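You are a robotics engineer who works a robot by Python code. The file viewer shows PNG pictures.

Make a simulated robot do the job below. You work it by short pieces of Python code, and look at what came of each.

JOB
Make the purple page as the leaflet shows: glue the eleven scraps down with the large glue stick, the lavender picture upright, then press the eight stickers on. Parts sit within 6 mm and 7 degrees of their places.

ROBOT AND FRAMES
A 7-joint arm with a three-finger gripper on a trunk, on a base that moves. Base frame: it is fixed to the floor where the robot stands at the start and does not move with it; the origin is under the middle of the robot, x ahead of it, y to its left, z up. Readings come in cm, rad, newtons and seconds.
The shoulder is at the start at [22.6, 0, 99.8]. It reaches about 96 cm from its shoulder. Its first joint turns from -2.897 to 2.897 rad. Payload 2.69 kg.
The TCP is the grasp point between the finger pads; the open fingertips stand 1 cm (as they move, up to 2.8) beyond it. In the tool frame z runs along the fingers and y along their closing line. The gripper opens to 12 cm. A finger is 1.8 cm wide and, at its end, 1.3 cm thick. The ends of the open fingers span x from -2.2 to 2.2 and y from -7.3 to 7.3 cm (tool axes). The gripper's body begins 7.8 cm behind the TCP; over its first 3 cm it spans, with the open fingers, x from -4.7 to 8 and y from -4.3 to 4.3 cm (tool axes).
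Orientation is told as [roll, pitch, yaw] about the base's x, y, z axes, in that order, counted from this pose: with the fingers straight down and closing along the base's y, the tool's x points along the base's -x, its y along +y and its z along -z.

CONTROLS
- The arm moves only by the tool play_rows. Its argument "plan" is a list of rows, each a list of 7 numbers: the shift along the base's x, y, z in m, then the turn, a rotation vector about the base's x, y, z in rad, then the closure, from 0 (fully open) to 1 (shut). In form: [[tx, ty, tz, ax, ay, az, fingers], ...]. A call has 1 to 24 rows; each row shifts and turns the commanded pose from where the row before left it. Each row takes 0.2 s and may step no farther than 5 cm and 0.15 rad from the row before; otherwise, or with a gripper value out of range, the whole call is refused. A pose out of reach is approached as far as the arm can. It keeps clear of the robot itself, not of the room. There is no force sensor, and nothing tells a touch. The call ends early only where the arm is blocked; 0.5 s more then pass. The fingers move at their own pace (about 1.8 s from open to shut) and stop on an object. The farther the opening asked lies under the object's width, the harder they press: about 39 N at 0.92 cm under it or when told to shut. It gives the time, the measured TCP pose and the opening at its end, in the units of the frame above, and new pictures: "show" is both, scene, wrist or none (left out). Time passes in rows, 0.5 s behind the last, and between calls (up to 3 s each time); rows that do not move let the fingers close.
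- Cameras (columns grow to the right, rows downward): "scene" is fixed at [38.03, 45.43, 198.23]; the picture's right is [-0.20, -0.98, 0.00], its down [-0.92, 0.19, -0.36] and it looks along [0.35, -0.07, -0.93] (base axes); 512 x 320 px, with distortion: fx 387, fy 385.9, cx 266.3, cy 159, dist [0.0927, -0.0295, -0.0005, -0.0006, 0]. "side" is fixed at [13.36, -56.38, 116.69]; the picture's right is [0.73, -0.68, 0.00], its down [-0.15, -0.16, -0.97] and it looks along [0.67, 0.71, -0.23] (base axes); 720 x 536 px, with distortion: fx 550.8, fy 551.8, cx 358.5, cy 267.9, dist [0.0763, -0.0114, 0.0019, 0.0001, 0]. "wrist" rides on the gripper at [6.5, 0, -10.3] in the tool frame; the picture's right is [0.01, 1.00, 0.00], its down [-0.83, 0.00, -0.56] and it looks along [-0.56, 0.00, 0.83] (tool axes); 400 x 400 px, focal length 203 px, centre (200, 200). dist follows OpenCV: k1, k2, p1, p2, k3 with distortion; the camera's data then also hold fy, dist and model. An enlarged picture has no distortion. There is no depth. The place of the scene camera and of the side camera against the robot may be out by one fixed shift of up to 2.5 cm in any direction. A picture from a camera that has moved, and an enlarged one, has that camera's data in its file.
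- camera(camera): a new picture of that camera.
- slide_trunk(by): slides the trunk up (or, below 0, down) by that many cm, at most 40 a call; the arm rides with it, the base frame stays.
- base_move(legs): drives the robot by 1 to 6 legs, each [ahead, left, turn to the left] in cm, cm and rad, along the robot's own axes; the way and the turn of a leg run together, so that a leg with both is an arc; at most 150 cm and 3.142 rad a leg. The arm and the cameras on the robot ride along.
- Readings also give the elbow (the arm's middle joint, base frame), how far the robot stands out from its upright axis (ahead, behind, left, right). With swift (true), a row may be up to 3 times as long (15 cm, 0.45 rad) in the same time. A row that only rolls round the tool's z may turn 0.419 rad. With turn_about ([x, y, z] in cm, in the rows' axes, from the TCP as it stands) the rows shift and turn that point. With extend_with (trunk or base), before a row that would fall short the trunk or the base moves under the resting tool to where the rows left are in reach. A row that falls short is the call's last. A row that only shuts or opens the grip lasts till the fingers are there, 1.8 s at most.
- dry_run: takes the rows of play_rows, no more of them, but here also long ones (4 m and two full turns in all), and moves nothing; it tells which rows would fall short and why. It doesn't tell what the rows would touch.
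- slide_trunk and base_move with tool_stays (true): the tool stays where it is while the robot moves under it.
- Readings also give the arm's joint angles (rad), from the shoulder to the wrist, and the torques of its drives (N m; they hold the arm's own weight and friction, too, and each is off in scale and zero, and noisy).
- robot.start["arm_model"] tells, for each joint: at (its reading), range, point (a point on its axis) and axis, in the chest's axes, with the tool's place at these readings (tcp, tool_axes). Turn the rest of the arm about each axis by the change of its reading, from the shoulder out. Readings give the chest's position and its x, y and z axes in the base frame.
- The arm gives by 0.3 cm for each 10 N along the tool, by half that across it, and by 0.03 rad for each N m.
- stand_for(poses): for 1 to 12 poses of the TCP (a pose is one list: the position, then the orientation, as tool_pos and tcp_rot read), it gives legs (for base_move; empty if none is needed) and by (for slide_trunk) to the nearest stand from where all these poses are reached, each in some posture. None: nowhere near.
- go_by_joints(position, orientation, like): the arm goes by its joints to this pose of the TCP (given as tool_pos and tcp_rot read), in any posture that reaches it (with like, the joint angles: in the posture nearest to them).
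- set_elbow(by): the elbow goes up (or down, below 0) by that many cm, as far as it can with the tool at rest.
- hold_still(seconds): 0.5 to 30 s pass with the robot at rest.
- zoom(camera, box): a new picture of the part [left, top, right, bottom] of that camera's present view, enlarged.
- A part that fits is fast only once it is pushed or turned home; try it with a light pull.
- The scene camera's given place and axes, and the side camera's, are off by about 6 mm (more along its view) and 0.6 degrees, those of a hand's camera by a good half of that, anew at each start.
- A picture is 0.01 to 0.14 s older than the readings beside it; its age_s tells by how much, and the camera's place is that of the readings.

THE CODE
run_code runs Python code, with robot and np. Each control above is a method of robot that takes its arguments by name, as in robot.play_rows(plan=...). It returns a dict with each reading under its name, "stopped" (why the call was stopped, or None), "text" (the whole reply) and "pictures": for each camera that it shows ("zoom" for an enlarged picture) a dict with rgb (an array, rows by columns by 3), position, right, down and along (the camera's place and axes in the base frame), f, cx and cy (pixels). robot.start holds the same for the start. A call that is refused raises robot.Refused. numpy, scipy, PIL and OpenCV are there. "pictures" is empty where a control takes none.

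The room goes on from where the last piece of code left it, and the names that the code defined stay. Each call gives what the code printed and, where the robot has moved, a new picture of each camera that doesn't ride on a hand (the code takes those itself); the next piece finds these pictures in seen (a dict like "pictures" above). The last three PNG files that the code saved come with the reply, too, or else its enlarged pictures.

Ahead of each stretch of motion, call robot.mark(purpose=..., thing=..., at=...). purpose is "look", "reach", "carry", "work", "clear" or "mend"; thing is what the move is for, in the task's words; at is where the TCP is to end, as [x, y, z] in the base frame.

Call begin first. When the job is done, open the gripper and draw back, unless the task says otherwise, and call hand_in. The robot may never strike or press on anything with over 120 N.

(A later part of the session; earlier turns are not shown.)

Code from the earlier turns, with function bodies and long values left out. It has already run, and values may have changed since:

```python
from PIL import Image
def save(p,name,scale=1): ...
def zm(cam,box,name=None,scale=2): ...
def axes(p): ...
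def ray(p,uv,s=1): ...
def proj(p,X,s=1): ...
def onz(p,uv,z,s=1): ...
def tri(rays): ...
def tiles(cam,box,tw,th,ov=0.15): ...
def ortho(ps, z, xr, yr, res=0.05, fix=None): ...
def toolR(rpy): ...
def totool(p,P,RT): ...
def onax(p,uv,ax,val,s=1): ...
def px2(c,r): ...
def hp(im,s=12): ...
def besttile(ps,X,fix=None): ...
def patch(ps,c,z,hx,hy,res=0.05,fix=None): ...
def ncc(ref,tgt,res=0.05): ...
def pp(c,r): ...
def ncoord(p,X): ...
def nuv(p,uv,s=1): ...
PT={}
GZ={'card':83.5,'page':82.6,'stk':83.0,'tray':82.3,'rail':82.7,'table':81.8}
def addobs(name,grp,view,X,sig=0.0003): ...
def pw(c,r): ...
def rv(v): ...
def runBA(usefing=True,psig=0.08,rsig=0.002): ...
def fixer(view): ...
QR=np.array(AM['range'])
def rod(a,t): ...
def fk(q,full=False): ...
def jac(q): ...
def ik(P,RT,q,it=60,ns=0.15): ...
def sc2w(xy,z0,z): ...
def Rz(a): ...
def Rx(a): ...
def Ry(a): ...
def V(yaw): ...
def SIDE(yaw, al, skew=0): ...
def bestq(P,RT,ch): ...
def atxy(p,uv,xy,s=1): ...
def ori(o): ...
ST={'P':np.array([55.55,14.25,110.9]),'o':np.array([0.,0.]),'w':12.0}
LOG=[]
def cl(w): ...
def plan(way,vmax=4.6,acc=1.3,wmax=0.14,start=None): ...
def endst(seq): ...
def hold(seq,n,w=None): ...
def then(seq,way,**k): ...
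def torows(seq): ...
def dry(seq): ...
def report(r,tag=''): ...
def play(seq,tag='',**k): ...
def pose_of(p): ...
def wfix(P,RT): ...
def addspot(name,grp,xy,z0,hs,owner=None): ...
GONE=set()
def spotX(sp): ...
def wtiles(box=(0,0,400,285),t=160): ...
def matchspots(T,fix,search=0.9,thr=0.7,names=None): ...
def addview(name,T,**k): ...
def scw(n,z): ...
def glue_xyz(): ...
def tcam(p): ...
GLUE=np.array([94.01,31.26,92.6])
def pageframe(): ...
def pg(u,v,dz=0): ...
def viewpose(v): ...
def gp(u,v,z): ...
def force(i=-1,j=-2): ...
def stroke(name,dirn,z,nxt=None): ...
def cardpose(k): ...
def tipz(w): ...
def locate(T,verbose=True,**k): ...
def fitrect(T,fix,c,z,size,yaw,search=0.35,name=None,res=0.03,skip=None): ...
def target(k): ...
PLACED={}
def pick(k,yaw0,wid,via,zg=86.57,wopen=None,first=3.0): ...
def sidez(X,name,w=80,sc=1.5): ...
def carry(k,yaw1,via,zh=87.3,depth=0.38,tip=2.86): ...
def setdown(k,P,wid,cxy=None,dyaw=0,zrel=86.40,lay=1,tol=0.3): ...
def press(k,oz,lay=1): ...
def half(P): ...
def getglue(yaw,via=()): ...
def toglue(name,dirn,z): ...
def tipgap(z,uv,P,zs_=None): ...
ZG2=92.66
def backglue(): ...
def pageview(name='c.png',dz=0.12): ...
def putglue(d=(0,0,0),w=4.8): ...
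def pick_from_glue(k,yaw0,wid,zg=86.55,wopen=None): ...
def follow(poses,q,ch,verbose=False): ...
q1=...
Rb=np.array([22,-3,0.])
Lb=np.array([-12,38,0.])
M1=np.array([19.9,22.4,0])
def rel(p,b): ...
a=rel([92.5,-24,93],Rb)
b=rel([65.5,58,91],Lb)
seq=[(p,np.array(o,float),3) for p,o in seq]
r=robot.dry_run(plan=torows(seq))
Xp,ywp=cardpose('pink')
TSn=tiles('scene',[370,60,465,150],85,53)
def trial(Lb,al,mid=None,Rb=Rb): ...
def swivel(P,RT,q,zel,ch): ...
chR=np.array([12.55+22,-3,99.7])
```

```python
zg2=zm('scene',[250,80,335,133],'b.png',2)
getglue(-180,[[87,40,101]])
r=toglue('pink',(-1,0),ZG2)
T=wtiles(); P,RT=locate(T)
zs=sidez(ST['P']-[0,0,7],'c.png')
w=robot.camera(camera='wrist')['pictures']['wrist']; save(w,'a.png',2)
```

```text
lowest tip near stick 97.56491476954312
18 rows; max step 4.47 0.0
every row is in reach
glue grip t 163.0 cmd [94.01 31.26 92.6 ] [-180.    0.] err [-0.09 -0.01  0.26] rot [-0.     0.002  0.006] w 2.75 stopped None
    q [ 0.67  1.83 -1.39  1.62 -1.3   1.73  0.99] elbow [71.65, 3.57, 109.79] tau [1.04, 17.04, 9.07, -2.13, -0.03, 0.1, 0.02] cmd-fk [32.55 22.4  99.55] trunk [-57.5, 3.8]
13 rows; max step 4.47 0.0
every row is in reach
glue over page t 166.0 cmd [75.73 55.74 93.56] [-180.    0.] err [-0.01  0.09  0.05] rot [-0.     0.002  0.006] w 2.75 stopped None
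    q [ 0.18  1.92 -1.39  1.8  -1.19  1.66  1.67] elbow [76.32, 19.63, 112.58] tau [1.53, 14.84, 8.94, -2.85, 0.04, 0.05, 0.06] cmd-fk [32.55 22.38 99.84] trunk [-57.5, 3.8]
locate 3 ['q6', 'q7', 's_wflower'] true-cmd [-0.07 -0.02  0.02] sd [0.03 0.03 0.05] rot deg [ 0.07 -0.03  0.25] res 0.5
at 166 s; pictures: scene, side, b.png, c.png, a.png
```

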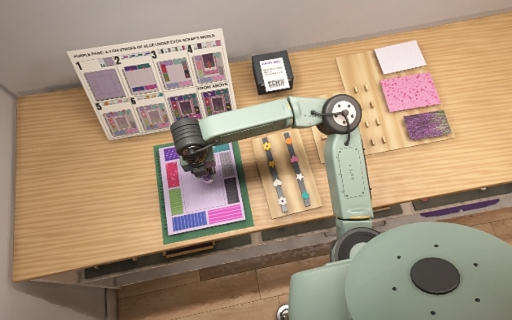

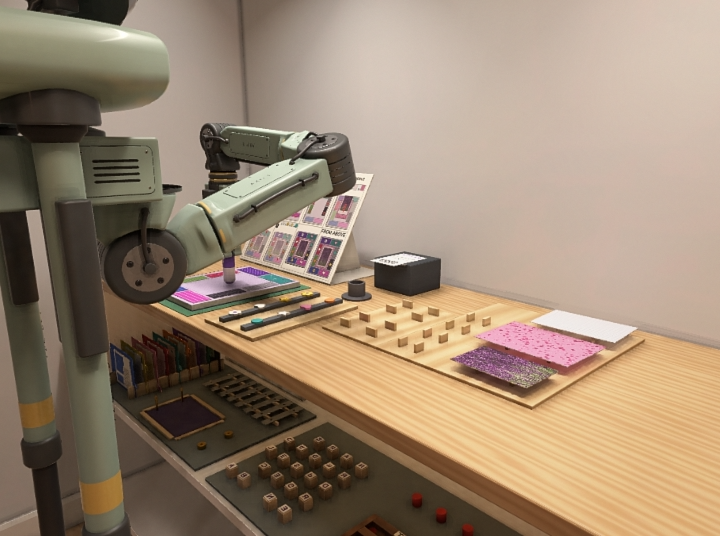

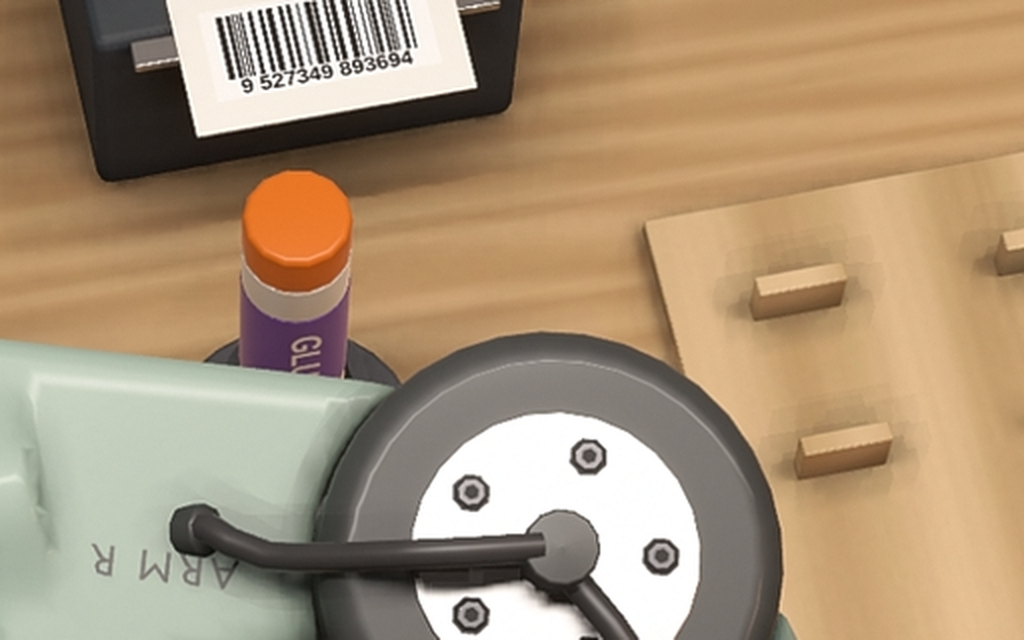

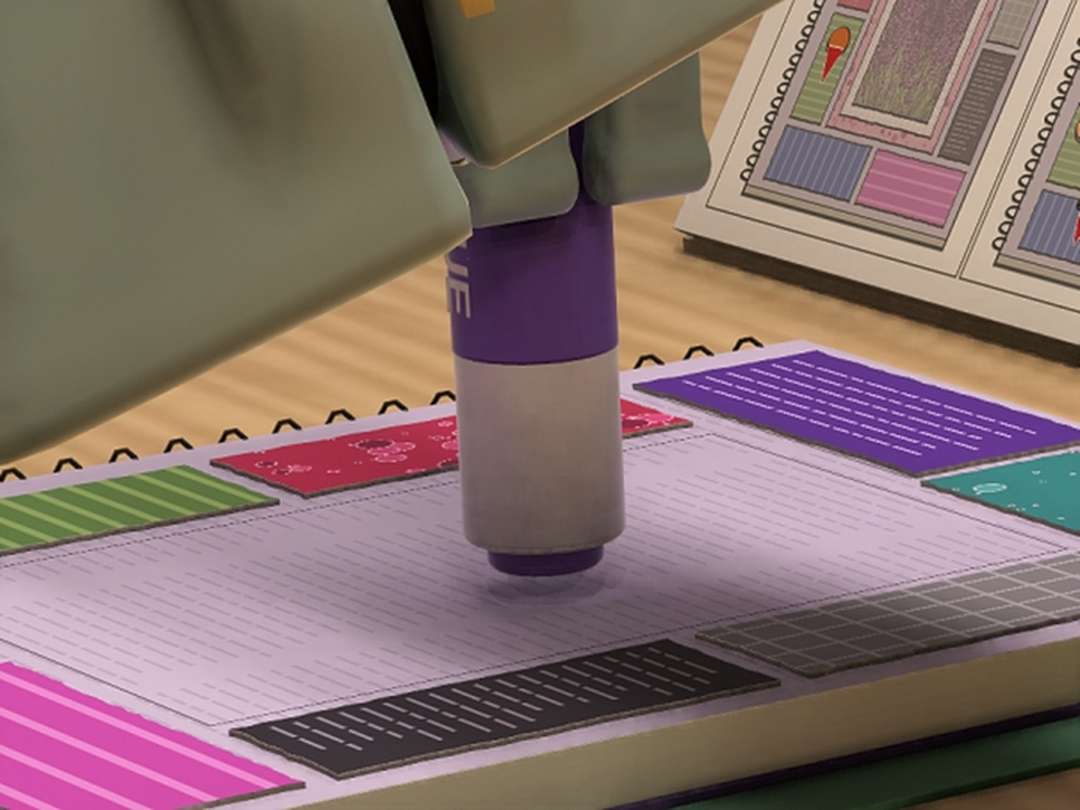

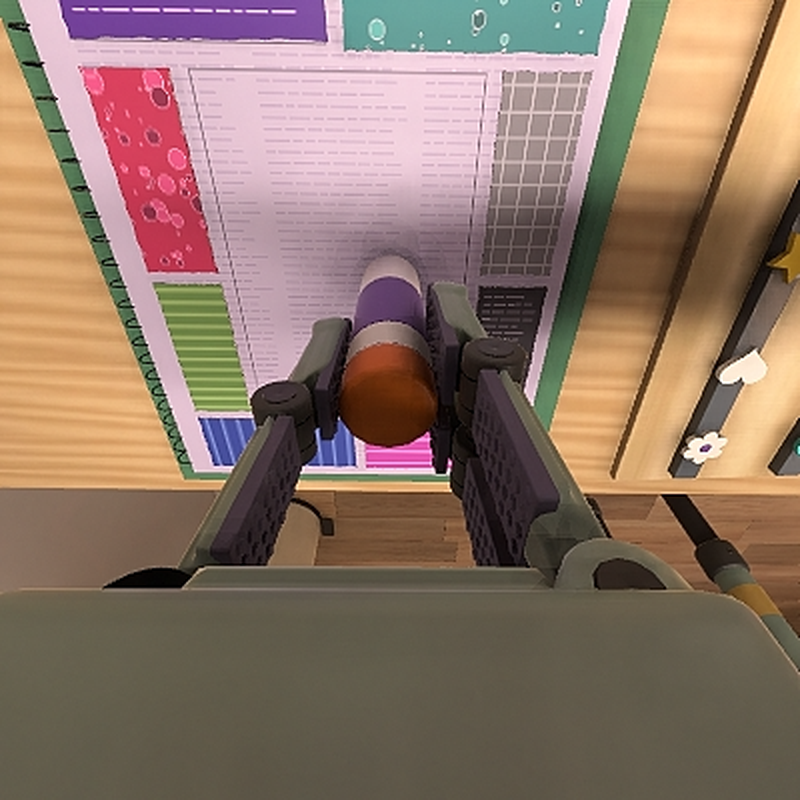

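```python
t,gp_=tipgap(zs,(546,576),P); print(t,gp_,'contact at',ST['P'][2]-gp_)
zb=zm('wrist',[120,220,230,300],'a.png',2.5)
zb2=zm('wrist',[0,220,400,300],'b.png',3)
f=wfix(P,RT)
print(onz(f(w),(325,520),0,2),onz(f(w),(320,560),0,2),onz(f(w),(400,560),0,2),onz(f(w),(100,560),0,2))
```

```text
[75.186 54.899 83.812] 0.5155359592554021 contact at 93.0444640407446
[-44.91   82.846   0.   ] [-70.505  87.285   0.   ] [-70.098  53.464   0.   ] [-71.625 180.257   0.   ]
at 166 s; pictures: a.png, b.png
```

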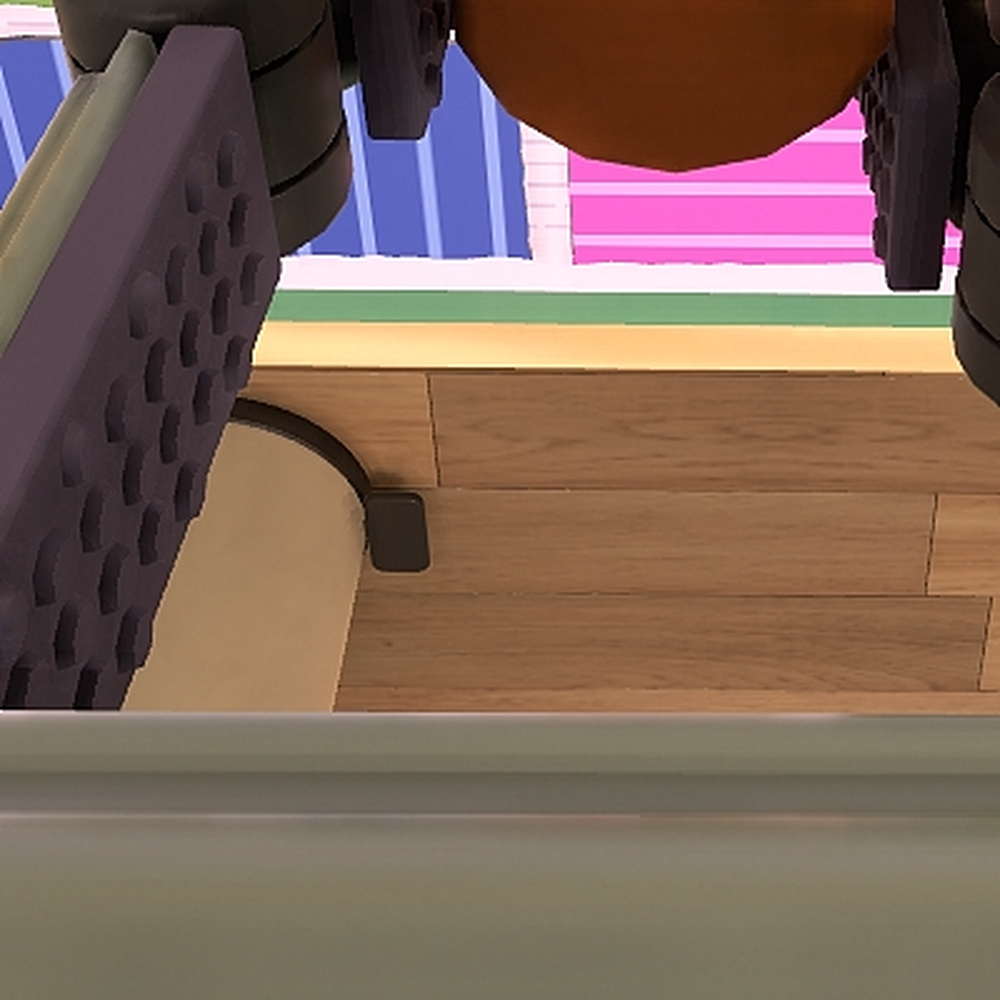

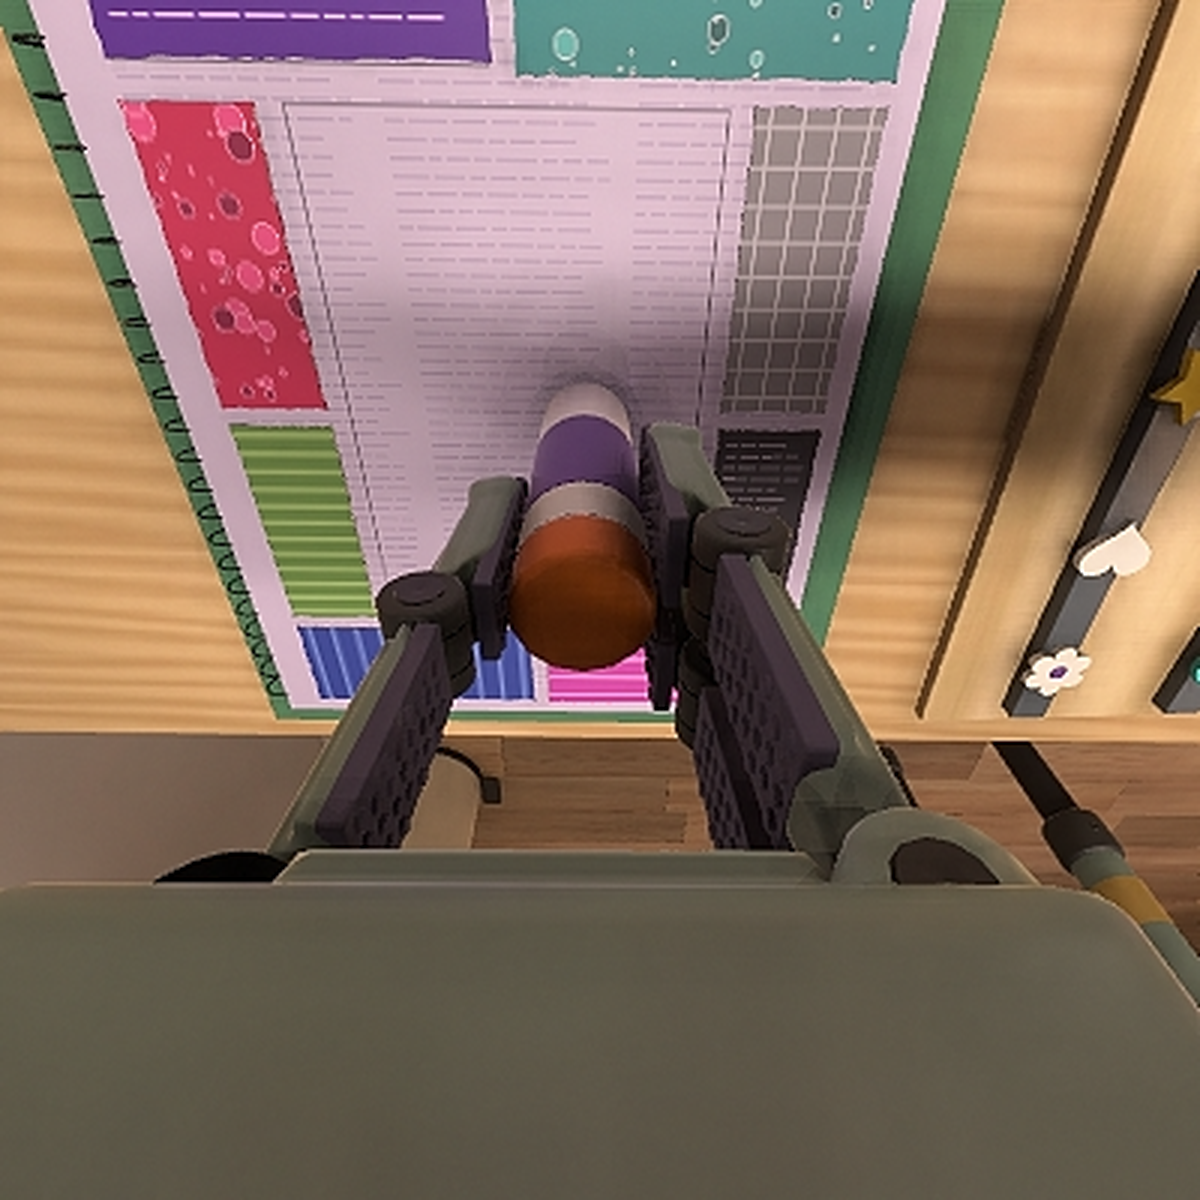

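```python
r=play(stroke('pink',(-1,0),92.72),'stroke pink')
backglue(); TP3=pageview()
for k in ['teal']+list(PLACED): 
    X,yw,sz=target(k); f=fitrect(TP3,fixer('scene'),X[:2],GZ['page']+0.12,sz,yw); print(k,(f[0]-X[:2]).round(2),round(f[1]-yw,1))
```

```text
stroke pink t 168.4 cmd [75.73 60.34 92.72] [-180.    0.] err [-0.17  0.02  0.47] rot [-0.009  0.003  0.003] w 2.75 stopped None
    q [ 0.04  1.92 -1.44  1.68 -1.2   1.66  1.67] elbow [76.59, 24.74, 112.73] tau [0.6, 13.36, 7.04, -2.44, -0.07, -0.75, 0.1] cmd-fk [32.56 22.48 99.29] trunk [-57.5, 3.8]
over holder t 171.3 cmd [94.01 31.26 96.  ] [-180.    0.] err [-0.12  0.06  0.25] rot [0.    0.    0.002] w 2.75 stopped None
    q [ 0.66  1.87 -1.35  1.57 -1.26  1.78  0.97] elbow [71.38, 4.22, 111.12] tau [1.42, 17.3, 9.02, -2.76, -0.01, 0.11, 0.09] cmd-fk [32.59 22.48 99.63] trunk [-57.5, 3.8]
teal [-0.15  0.03] -0.1
purple [ 0.09 -0.01] 0.5
blue [ 0.04 -0.06] 0.0
magenta [-0.02 -0.04] 0.3
grey [-0.03  0.04] 0.4
black [ 0.01 -0.03] -0.0
green [-0.05 -0.05] -0.1
red [-0.1   0.01] 0.0
at 171 s; pictures: scene, side, a.png, b.png, c.png
```

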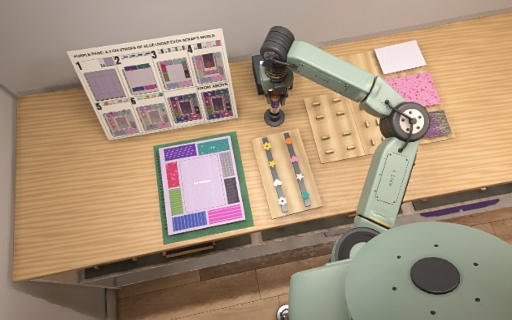

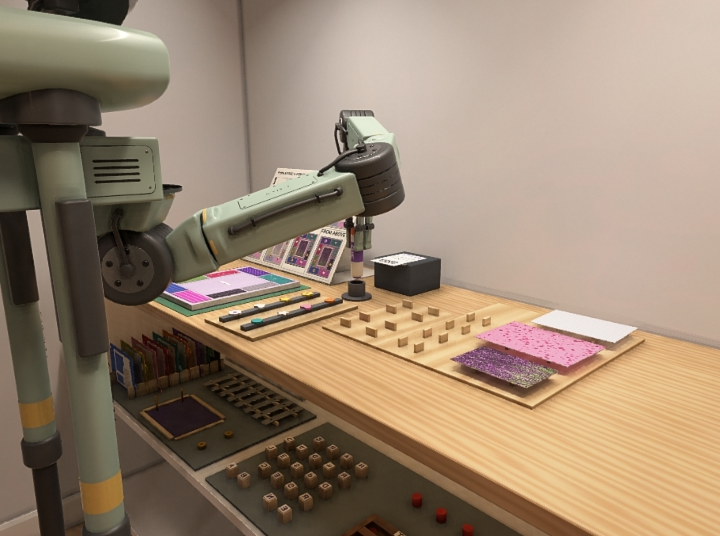

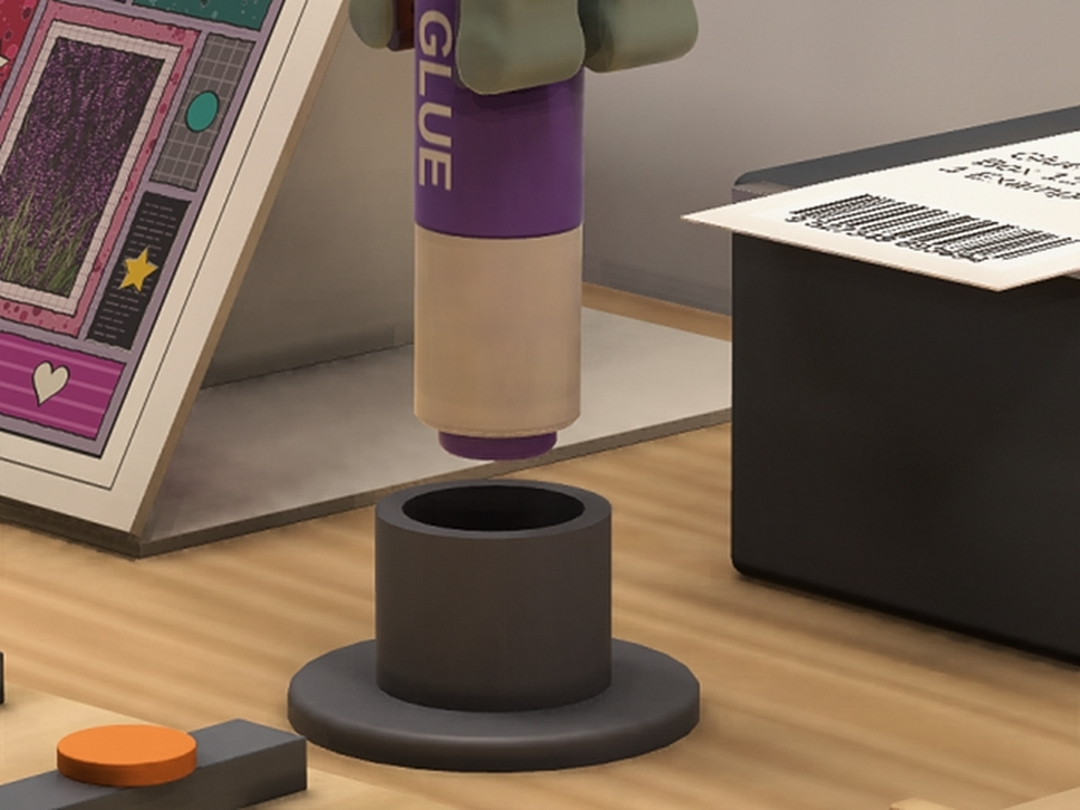

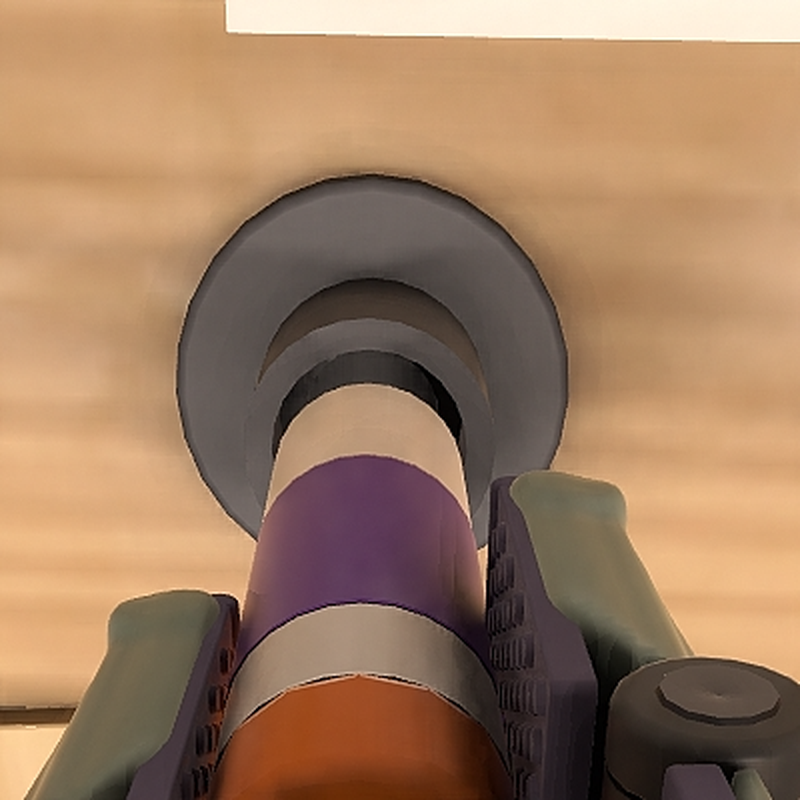

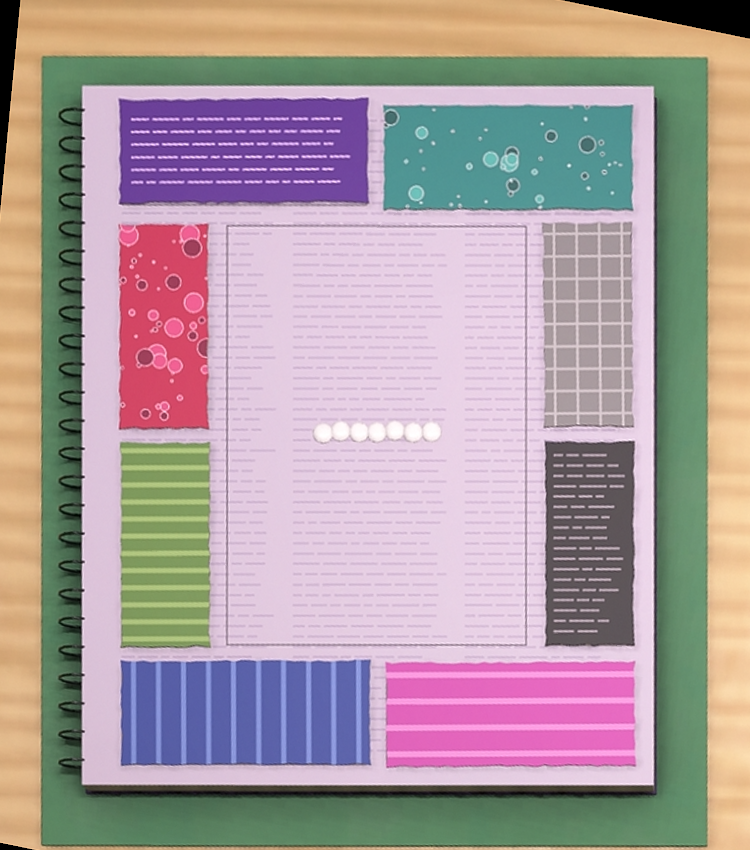

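```python
putglue((-0.11,-0.05,0.08))
robot.mark(purpose='clear',thing='large glue stick',at=(GLUE+[0,0,6.2]).tolist())
r=play(plan([dict(p=ST['P']+[0,0,6.2],v=3)]),'off glue')
def chest_yaw(r): a=np.array(r['chest axes']); return np.degrees(np.arctan2(a[0,1],a[0,0]))
BASE={'xy':np.array([19.92,22.39]),'yaw':0.}
def drive(to,thing,purpose):
    r0=LOG[-1][2]; d=np.array(to,float)-BASE['xy']; d_=Rz(-BASE['yaw'])[:2,:2]@d
    robot.mark(purpose=purpose,thing=thing,at=(ST['P']+[*d,0]).tolist())
    c0=pose_of(robot.camera(camera='wrist')['pictures']['wrist'])[0]
    r=robot.base_move(legs=[[float(d_[0]),float(d_[1]),0]]); print(r['text'])
    c1=pose_of(robot.camera(camera='wrist')['pictures']['wrist'])[0]
    dt=((np.array(r['tool_pos'])-r0['tool_pos'])+(c1-c0))/2; dc=np.array(r['chest position'])-r0['chest position']; dy=chest_yaw(r)-chest_yaw(r0)
    print('moved tool',dt,'chest',dc,'yaw',dy)
    ST['P']=ST['P']+[dt[0],dt[1],0]; ST['o']=ST['o']+[dy,0]; BASE['xy']=BASE['xy']+(dt[:2]+dc[:2])/2; BASE['yaw']+=dy
    report(r,'base'); return r
r=drive((22,-3),'pink scrap','reach')
```

```text
glue in t 173.0 cmd [93.9  31.21 92.73] [-180.    0.] err [-0.1   0.08  0.1 ] rot [-0.     0.002  0.005] w 4.83 stopped None
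    q [ 0.68  1.83 -1.39  1.62 -1.3   1.74  0.99] elbow [71.5, 3.38, 109.6] tau [1.37, 17.12, 9.23, -1.99, 0.07, 0.06, 0.04] cmd-fk [32.59 22.36 99.68] trunk [-57.5, 3.8]
off glue t 174.2 cmd [93.9  31.21 98.93] [-180.    0.] err [0.06 0.1  0.23] rot [-0.     0.002  0.005] w 4.83 stopped None
    q [ 0.65  1.91 -1.32  1.52 -1.23  1.82  0.95] elbow [71.41, 5.06, 112.74] tau [1.0, 16.76, 8.04, -2.43, 0.01, 0.12, 0.06] cmd-fk [32.44 22.38 99.58] trunk [-57.5, 3.8]
time_s: 176.9
tool_pos: [95.96, 6.51, 99.16]
tcp_rot: [0.001, -0.001, -3.13]
gripper_width: 4.83
joint angles: [0.649, 1.913, -1.325, 1.522, -1.229, 1.82, 0.953]
joint torques: [1.23, 17.59, 8.0, -2.67, -0.03, 0.16, 0.12]
elbow: [73.59, -19.73, 112.66]
trunk travel left (down, up): [-57.5, 3.8]
robot x, y, heading: [22.03, -2.69, 0.005]
stands out: [82.8, 30.6, 30.6, 30.6]
chest position: [34.49, -2.59, 99.83]
chest axes: [[1.0, 0.0044, -0.0001], [-0.0044, 1.0, -0.0002], [0.0001, 0.0002, 1.0]]
moved tool [  1.985 -24.843  -0.05 ] chest [  2.02 -25.18  -0.05] yaw 0.2406406472320716
base t 176.9 cmd [95.89  6.37 98.93] [-179.8    0. ] err [0.07 0.14 0.23] rot [-0.001  0.001  0.007] w 4.83 stopped None
    q [ 0.65  1.91 -1.32  1.52 -1.23  1.82  0.95] elbow [73.59, -19.73, 112.66] tau [1.23, 17.59, 8.0, -2.67, -0.03, 0.16, 0.12] cmd-fk [34.46 -2.44 99.6 ] trunk [-57.5, 3.8]
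at 177 s; pictures: scene, side
```

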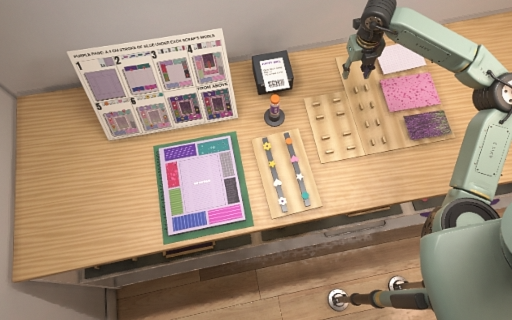

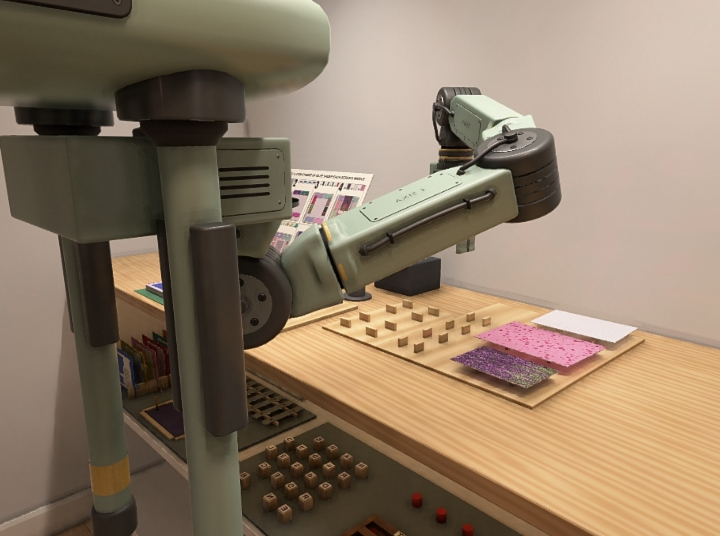

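```python
GONE.discard('pink')
T=wtiles(); P,RT=locate(T)
ST['P']=ST['P']+np.r_[(P-ST['P'])[:2]*0.8,0]
PK=np.array([92.82,-14.156]); PKY=-1.8; U=Rz(PKY)@[0,1,0]; EDGE=np.r_[PK,0]-8.5*U
def tipw(w): return 2.94-(w/2-1.5)**2/14
def tcpE(E,o,w): return np.array(E)-ori(o)@np.array([0,w/2,tipw(w)])
oP=np.array([-180+PKY,-78.])
pre=tcpE(EDGE-1.5*U+[0,0,87.5],oP,3); print(pre)
seq=plan([dict(p=[93.5,-20,97],r=9,w0=3.0),dict(p=pre+[0,0,2.5],r=2,o=oP),dict(p=pre,v=2)]); dry(seq)
robot.mark(purpose='reach',thing='pink scrap',at=pre.tolist())
r=play(seq,'pinch high')
w=robot.camera(camera='wrist')['pictures']['wrist']; save(w,'a.png',2)
```

```text
locate 6 ['c9', 'c11', 'c13', 'c14', 'c15', 'c16'] true-cmd [0.09 0.08 0.13] sd [0.04 0.04 0.07] rot deg [-0.09  0.06  0.43] res 0.7
[ 92.425 -26.714  89.578]
13 rows; max step 3.46 0.136
every row is in reach
pinch high t 180.0 cmd [ 92.43 -26.71  89.58] [-181.8  -78. ] err [-0.06 -0.01  0.11] rot [ 0.001 -0.004  0.006] w 3.04 stopped None
    q [ 1.21  1.22 -1.03  0.99 -0.75  1.96  0.14] elbow [59.82, -33.22, 89.11] tau [1.23, 21.52, 6.67, 4.15, 1.34, -0.27, 0.1] cmd-fk [34.74 -2.61 99.67] trunk [-57.5, 3.8]
at 180 s; pictures: scene, side, a.png
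```

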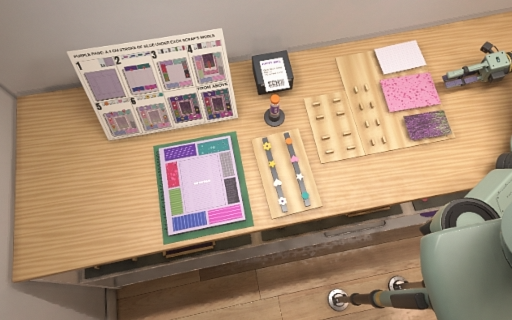

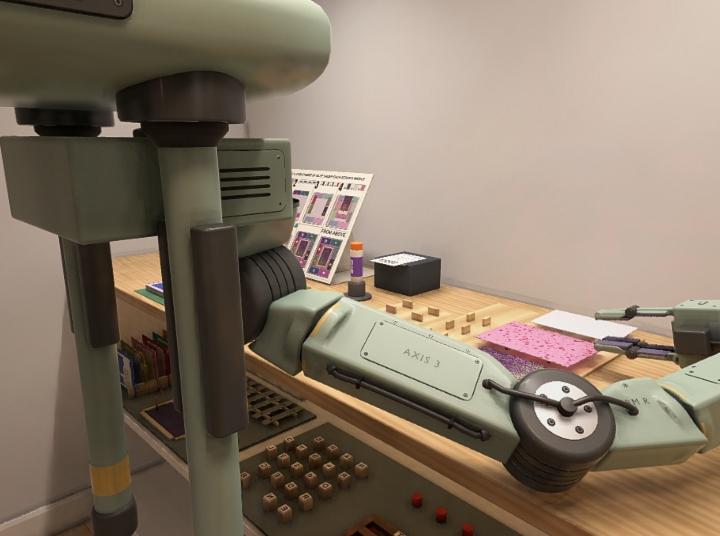

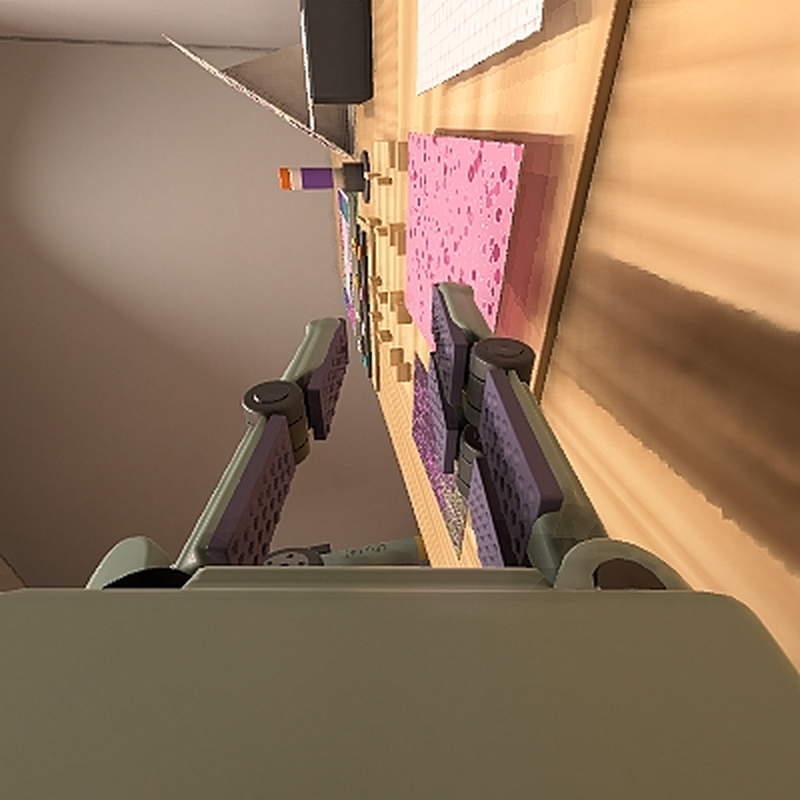

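```python
ze_=zm('side',[490,400,650,520],'b.png',1.2)
robot.mark(purpose='reach',thing='pink scrap (elbow up, clear of the table)',at=ST['P'].tolist())
r=robot.set_elbow(by=16); print(r['text']); report(r,'elbow')
T=wtiles(); P,RT=locate(T,thr=0.6)
zs=sidez(EDGE+[0,-2,85.5],'c.png',100)
```

```text
time_s: 181.8
tool_pos: [92.31, -26.58, 89.73]
tcp_rot: [-1.362, 0.004, 3.114]
gripper_width: 3.04
joint angles: [1.206, 1.752, -2.114, 0.984, 0.166, 1.796, -0.403]
joint torques: [1.42, 20.97, 6.87, -3.32, 1.38, 0.82, 0.0]
elbow: [60.49, -34.81, 105.14]
trunk travel left (down, up): [-57.5, 3.8]
robot x, y, heading: [22.03, -2.73, 0.005]
stands out: [78.7, 30.6, 30.6, 51.9]
chest position: [34.51, -2.84, 100.05]
chest axes: [[1.0, 0.0042, -0.0001], [-0.0042, 1.0, 0.0], [0.0001, 0.0, 1.0]]
elbow t 181.8 cmd [ 92.43 -26.71  89.58] [-181.8  -78. ] err [-0.12  0.13  0.15] rot [ 0.001 -0.004  0.004] w 3.04 stopped None
    q [ 1.21  1.75 -2.11  0.98  0.17  1.8  -0.4 ] elbow [60.49, -34.81, 105.14] tau [1.42, 20.97, 6.87, -3.32, 1.38, 0.82, 0.0] cmd-fk [34.7  -2.53 99.88] trunk [-57.5, 3.8]
locate 3 ['c9', 'c10', 'c12'] true-cmd [ 0.07 -0.15 -0.11] sd [0.03 0.08 0.05] rot deg [ 0.06 -0.1   0.19] res 0.8
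at 182 s; pictures: scene, side, b.png, c.png
```

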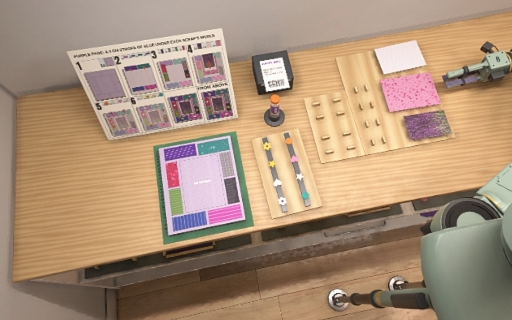

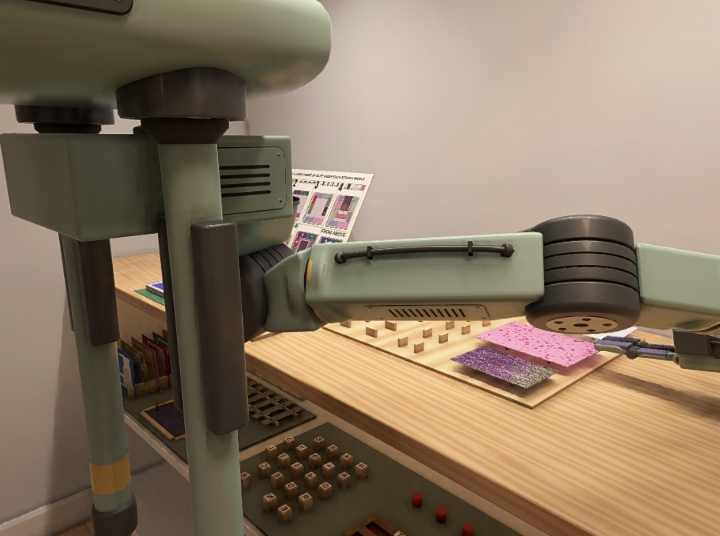

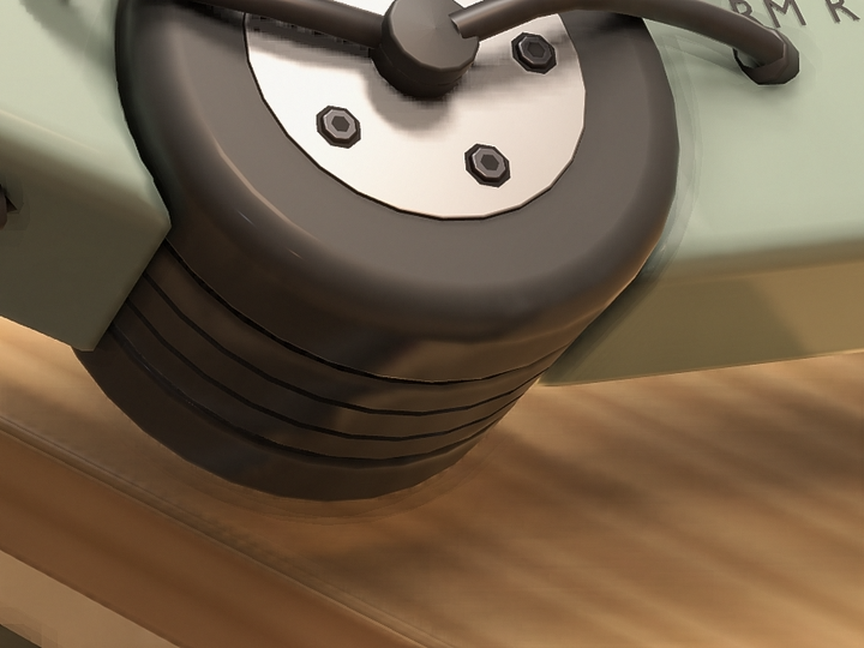

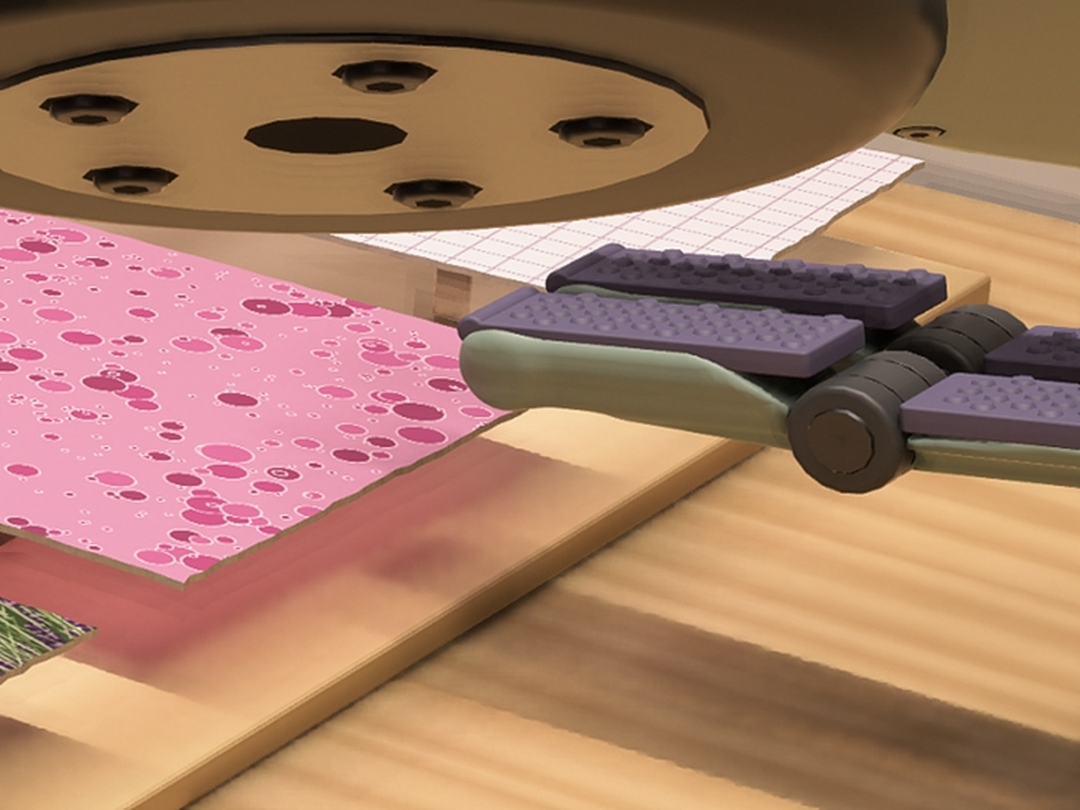

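```python
p=tcpE(EDGE-0.6*U+[0,0,83.75],oP,3)
seq=plan([dict(p=tcpE(EDGE-1.4*U+[0,0,83.9],oP,3),r=0.7,v=1.5),dict(p=p,v=0.6)]); dry(seq)
robot.mark(purpose='reach',thing='pink scrap',at=p.tolist())
r=play(seq,'pinch low')
zs=sidez(EDGE+[0,-2,83.8],'c.png',70)
zw=zm('wrist',[150,100,270,220],'b.png',2.5)
w=robot.camera(camera='wrist')['pictures']['wrist']; save(w,'a.png',2)
```

```text
4 rows; max step 1.34 0.0
every row is in reach
pinch low t 183.1 cmd [ 92.45 -25.81  85.83] [-181.8  -78. ] err [-0.1  -0.13  0.08] rot [ 0.001 -0.004  0.006] w 3.04 stopped None
    q [ 1.2   1.69 -2.12  0.99  0.12  1.76 -0.44] elbow [60.55, -34.93, 102.71] tau [1.34, 22.15, 7.03, -2.44, 1.32, 0.7, 0.01] cmd-fk [34.69 -2.38 99.88] trunk [-57.5, 3.8]
at 183 s; pictures: scene, side, c.png, b.png, a.png
```

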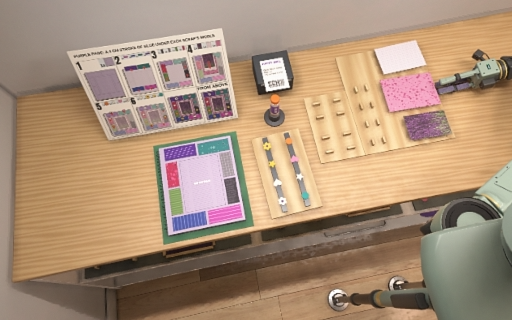

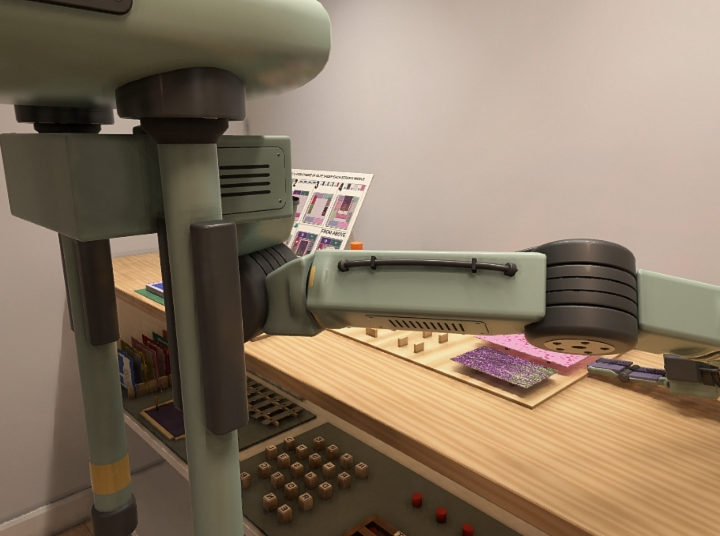

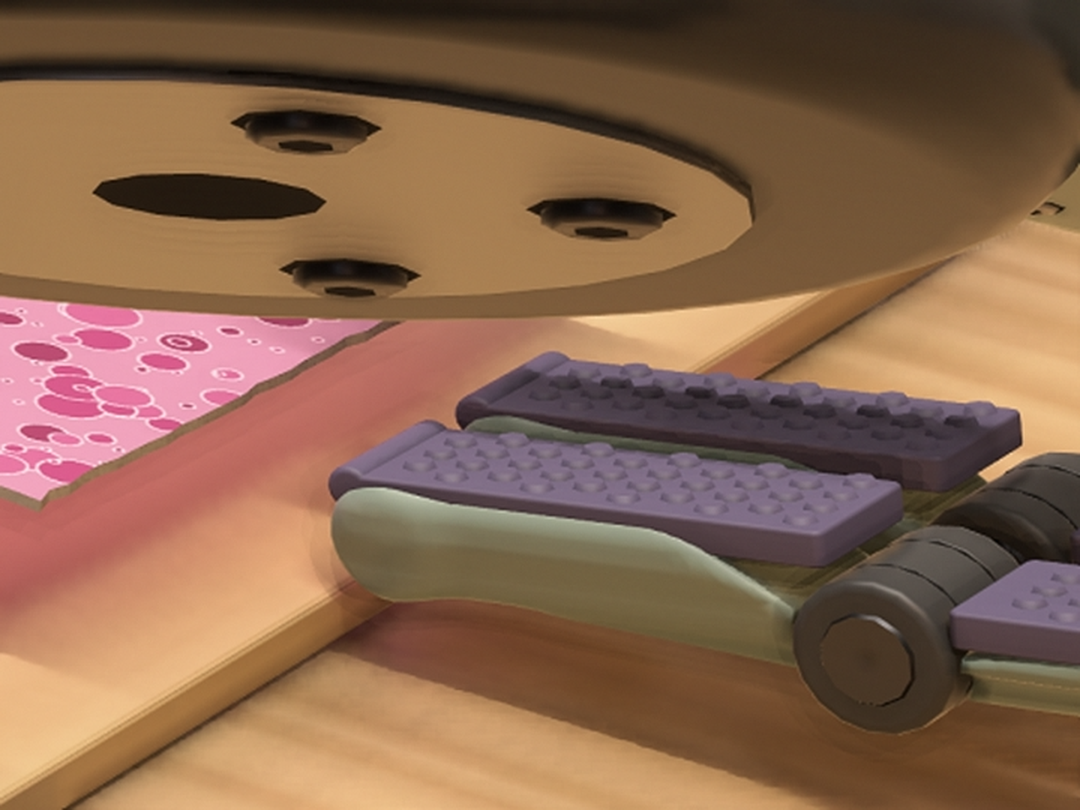

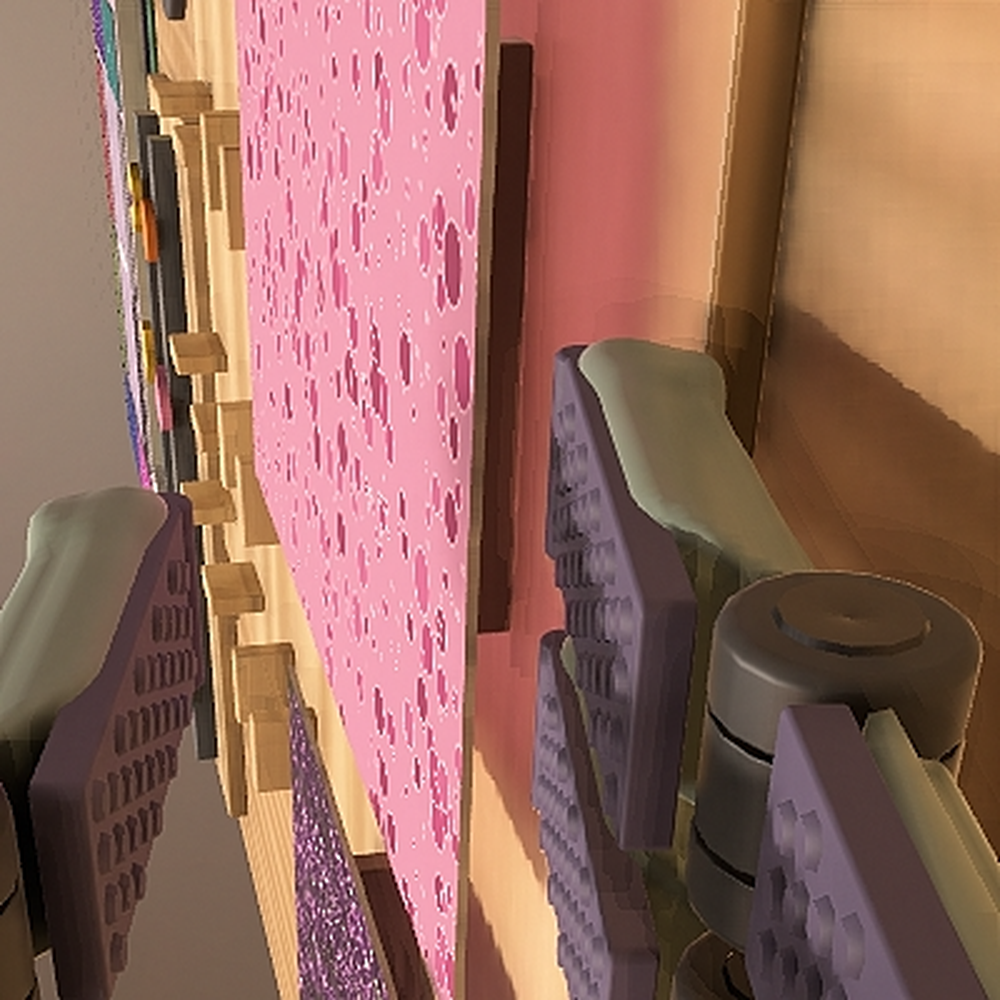

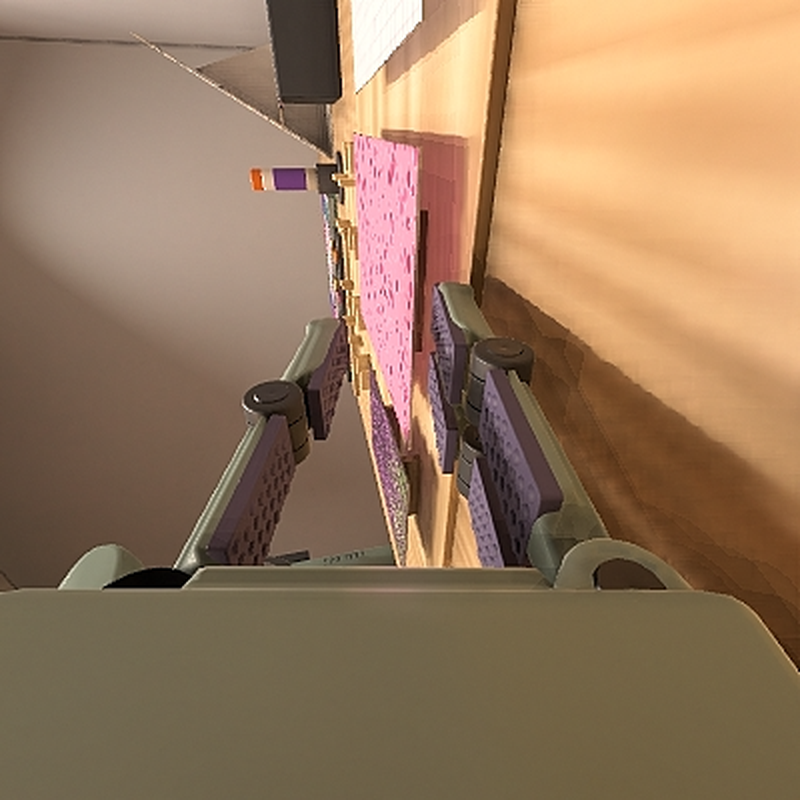

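```python
T=wtiles(); P,RT=locate(T,thr=0.55)
print('E by wrist',P+RT@[0,1.52,2.94])
fd=fixer('side'); f=wfix(P,RT)
for nm,uv,x in [('near corner',(333,474),-2.2),('near inner',(433,422),-0.4),('far inner',(458,405),0.4),('far corner',(549,353),2.2)]:
    X=P+RT@[x,1.52,2.94]; print(nm,X,onax(fd(zs),uv,0,X[0],1.5))
print('card corner top',onax(fd(zs),(42,501),0,86.46,1.5),'under',onax(fd(zs),(42,511),0,86.46,1.5))
print('card underside by wrist',[onax(f(zw),uv,1,y,2.5) for uv,y in [((488,350),-22.72),((476,650),-22.62)]])
zsc=zm('scene',[415,65,485,109],'a.png',2)
im=Image.fromarray(ortho([zsc],83.8,(86,99),(-32,-18),0.02,fixer('scene'))); im.save('b.png')
```

```text
locate 0 [] true-cmd [-0.05  0.    0.05] sd [0.15 0.15 0.15] rot deg [0. 0. 0.] res None
E by wrist [ 92.484 -23.256  83.78 ]
near corner [ 90.285 -23.187  83.78 ] [ 90.285 -23.587  83.519]
near inner [ 92.084 -23.243  83.78 ] [ 92.084 -23.742  83.591]
far inner [ 92.884 -23.268  83.78 ] [ 92.884 -23.635  83.509]
far corner [ 94.683 -23.325  83.78 ] [ 94.683 -23.734  83.584]
card corner top [ 86.46  -22.504  84.024] under [ 86.46  -22.513  83.925]
card underside by wrist [array([ 94.447, -22.72 ,  84.192]), array([ 91.596, -22.62 ,  84.212])]
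at 183 s; pictures: a.png, b.png
```

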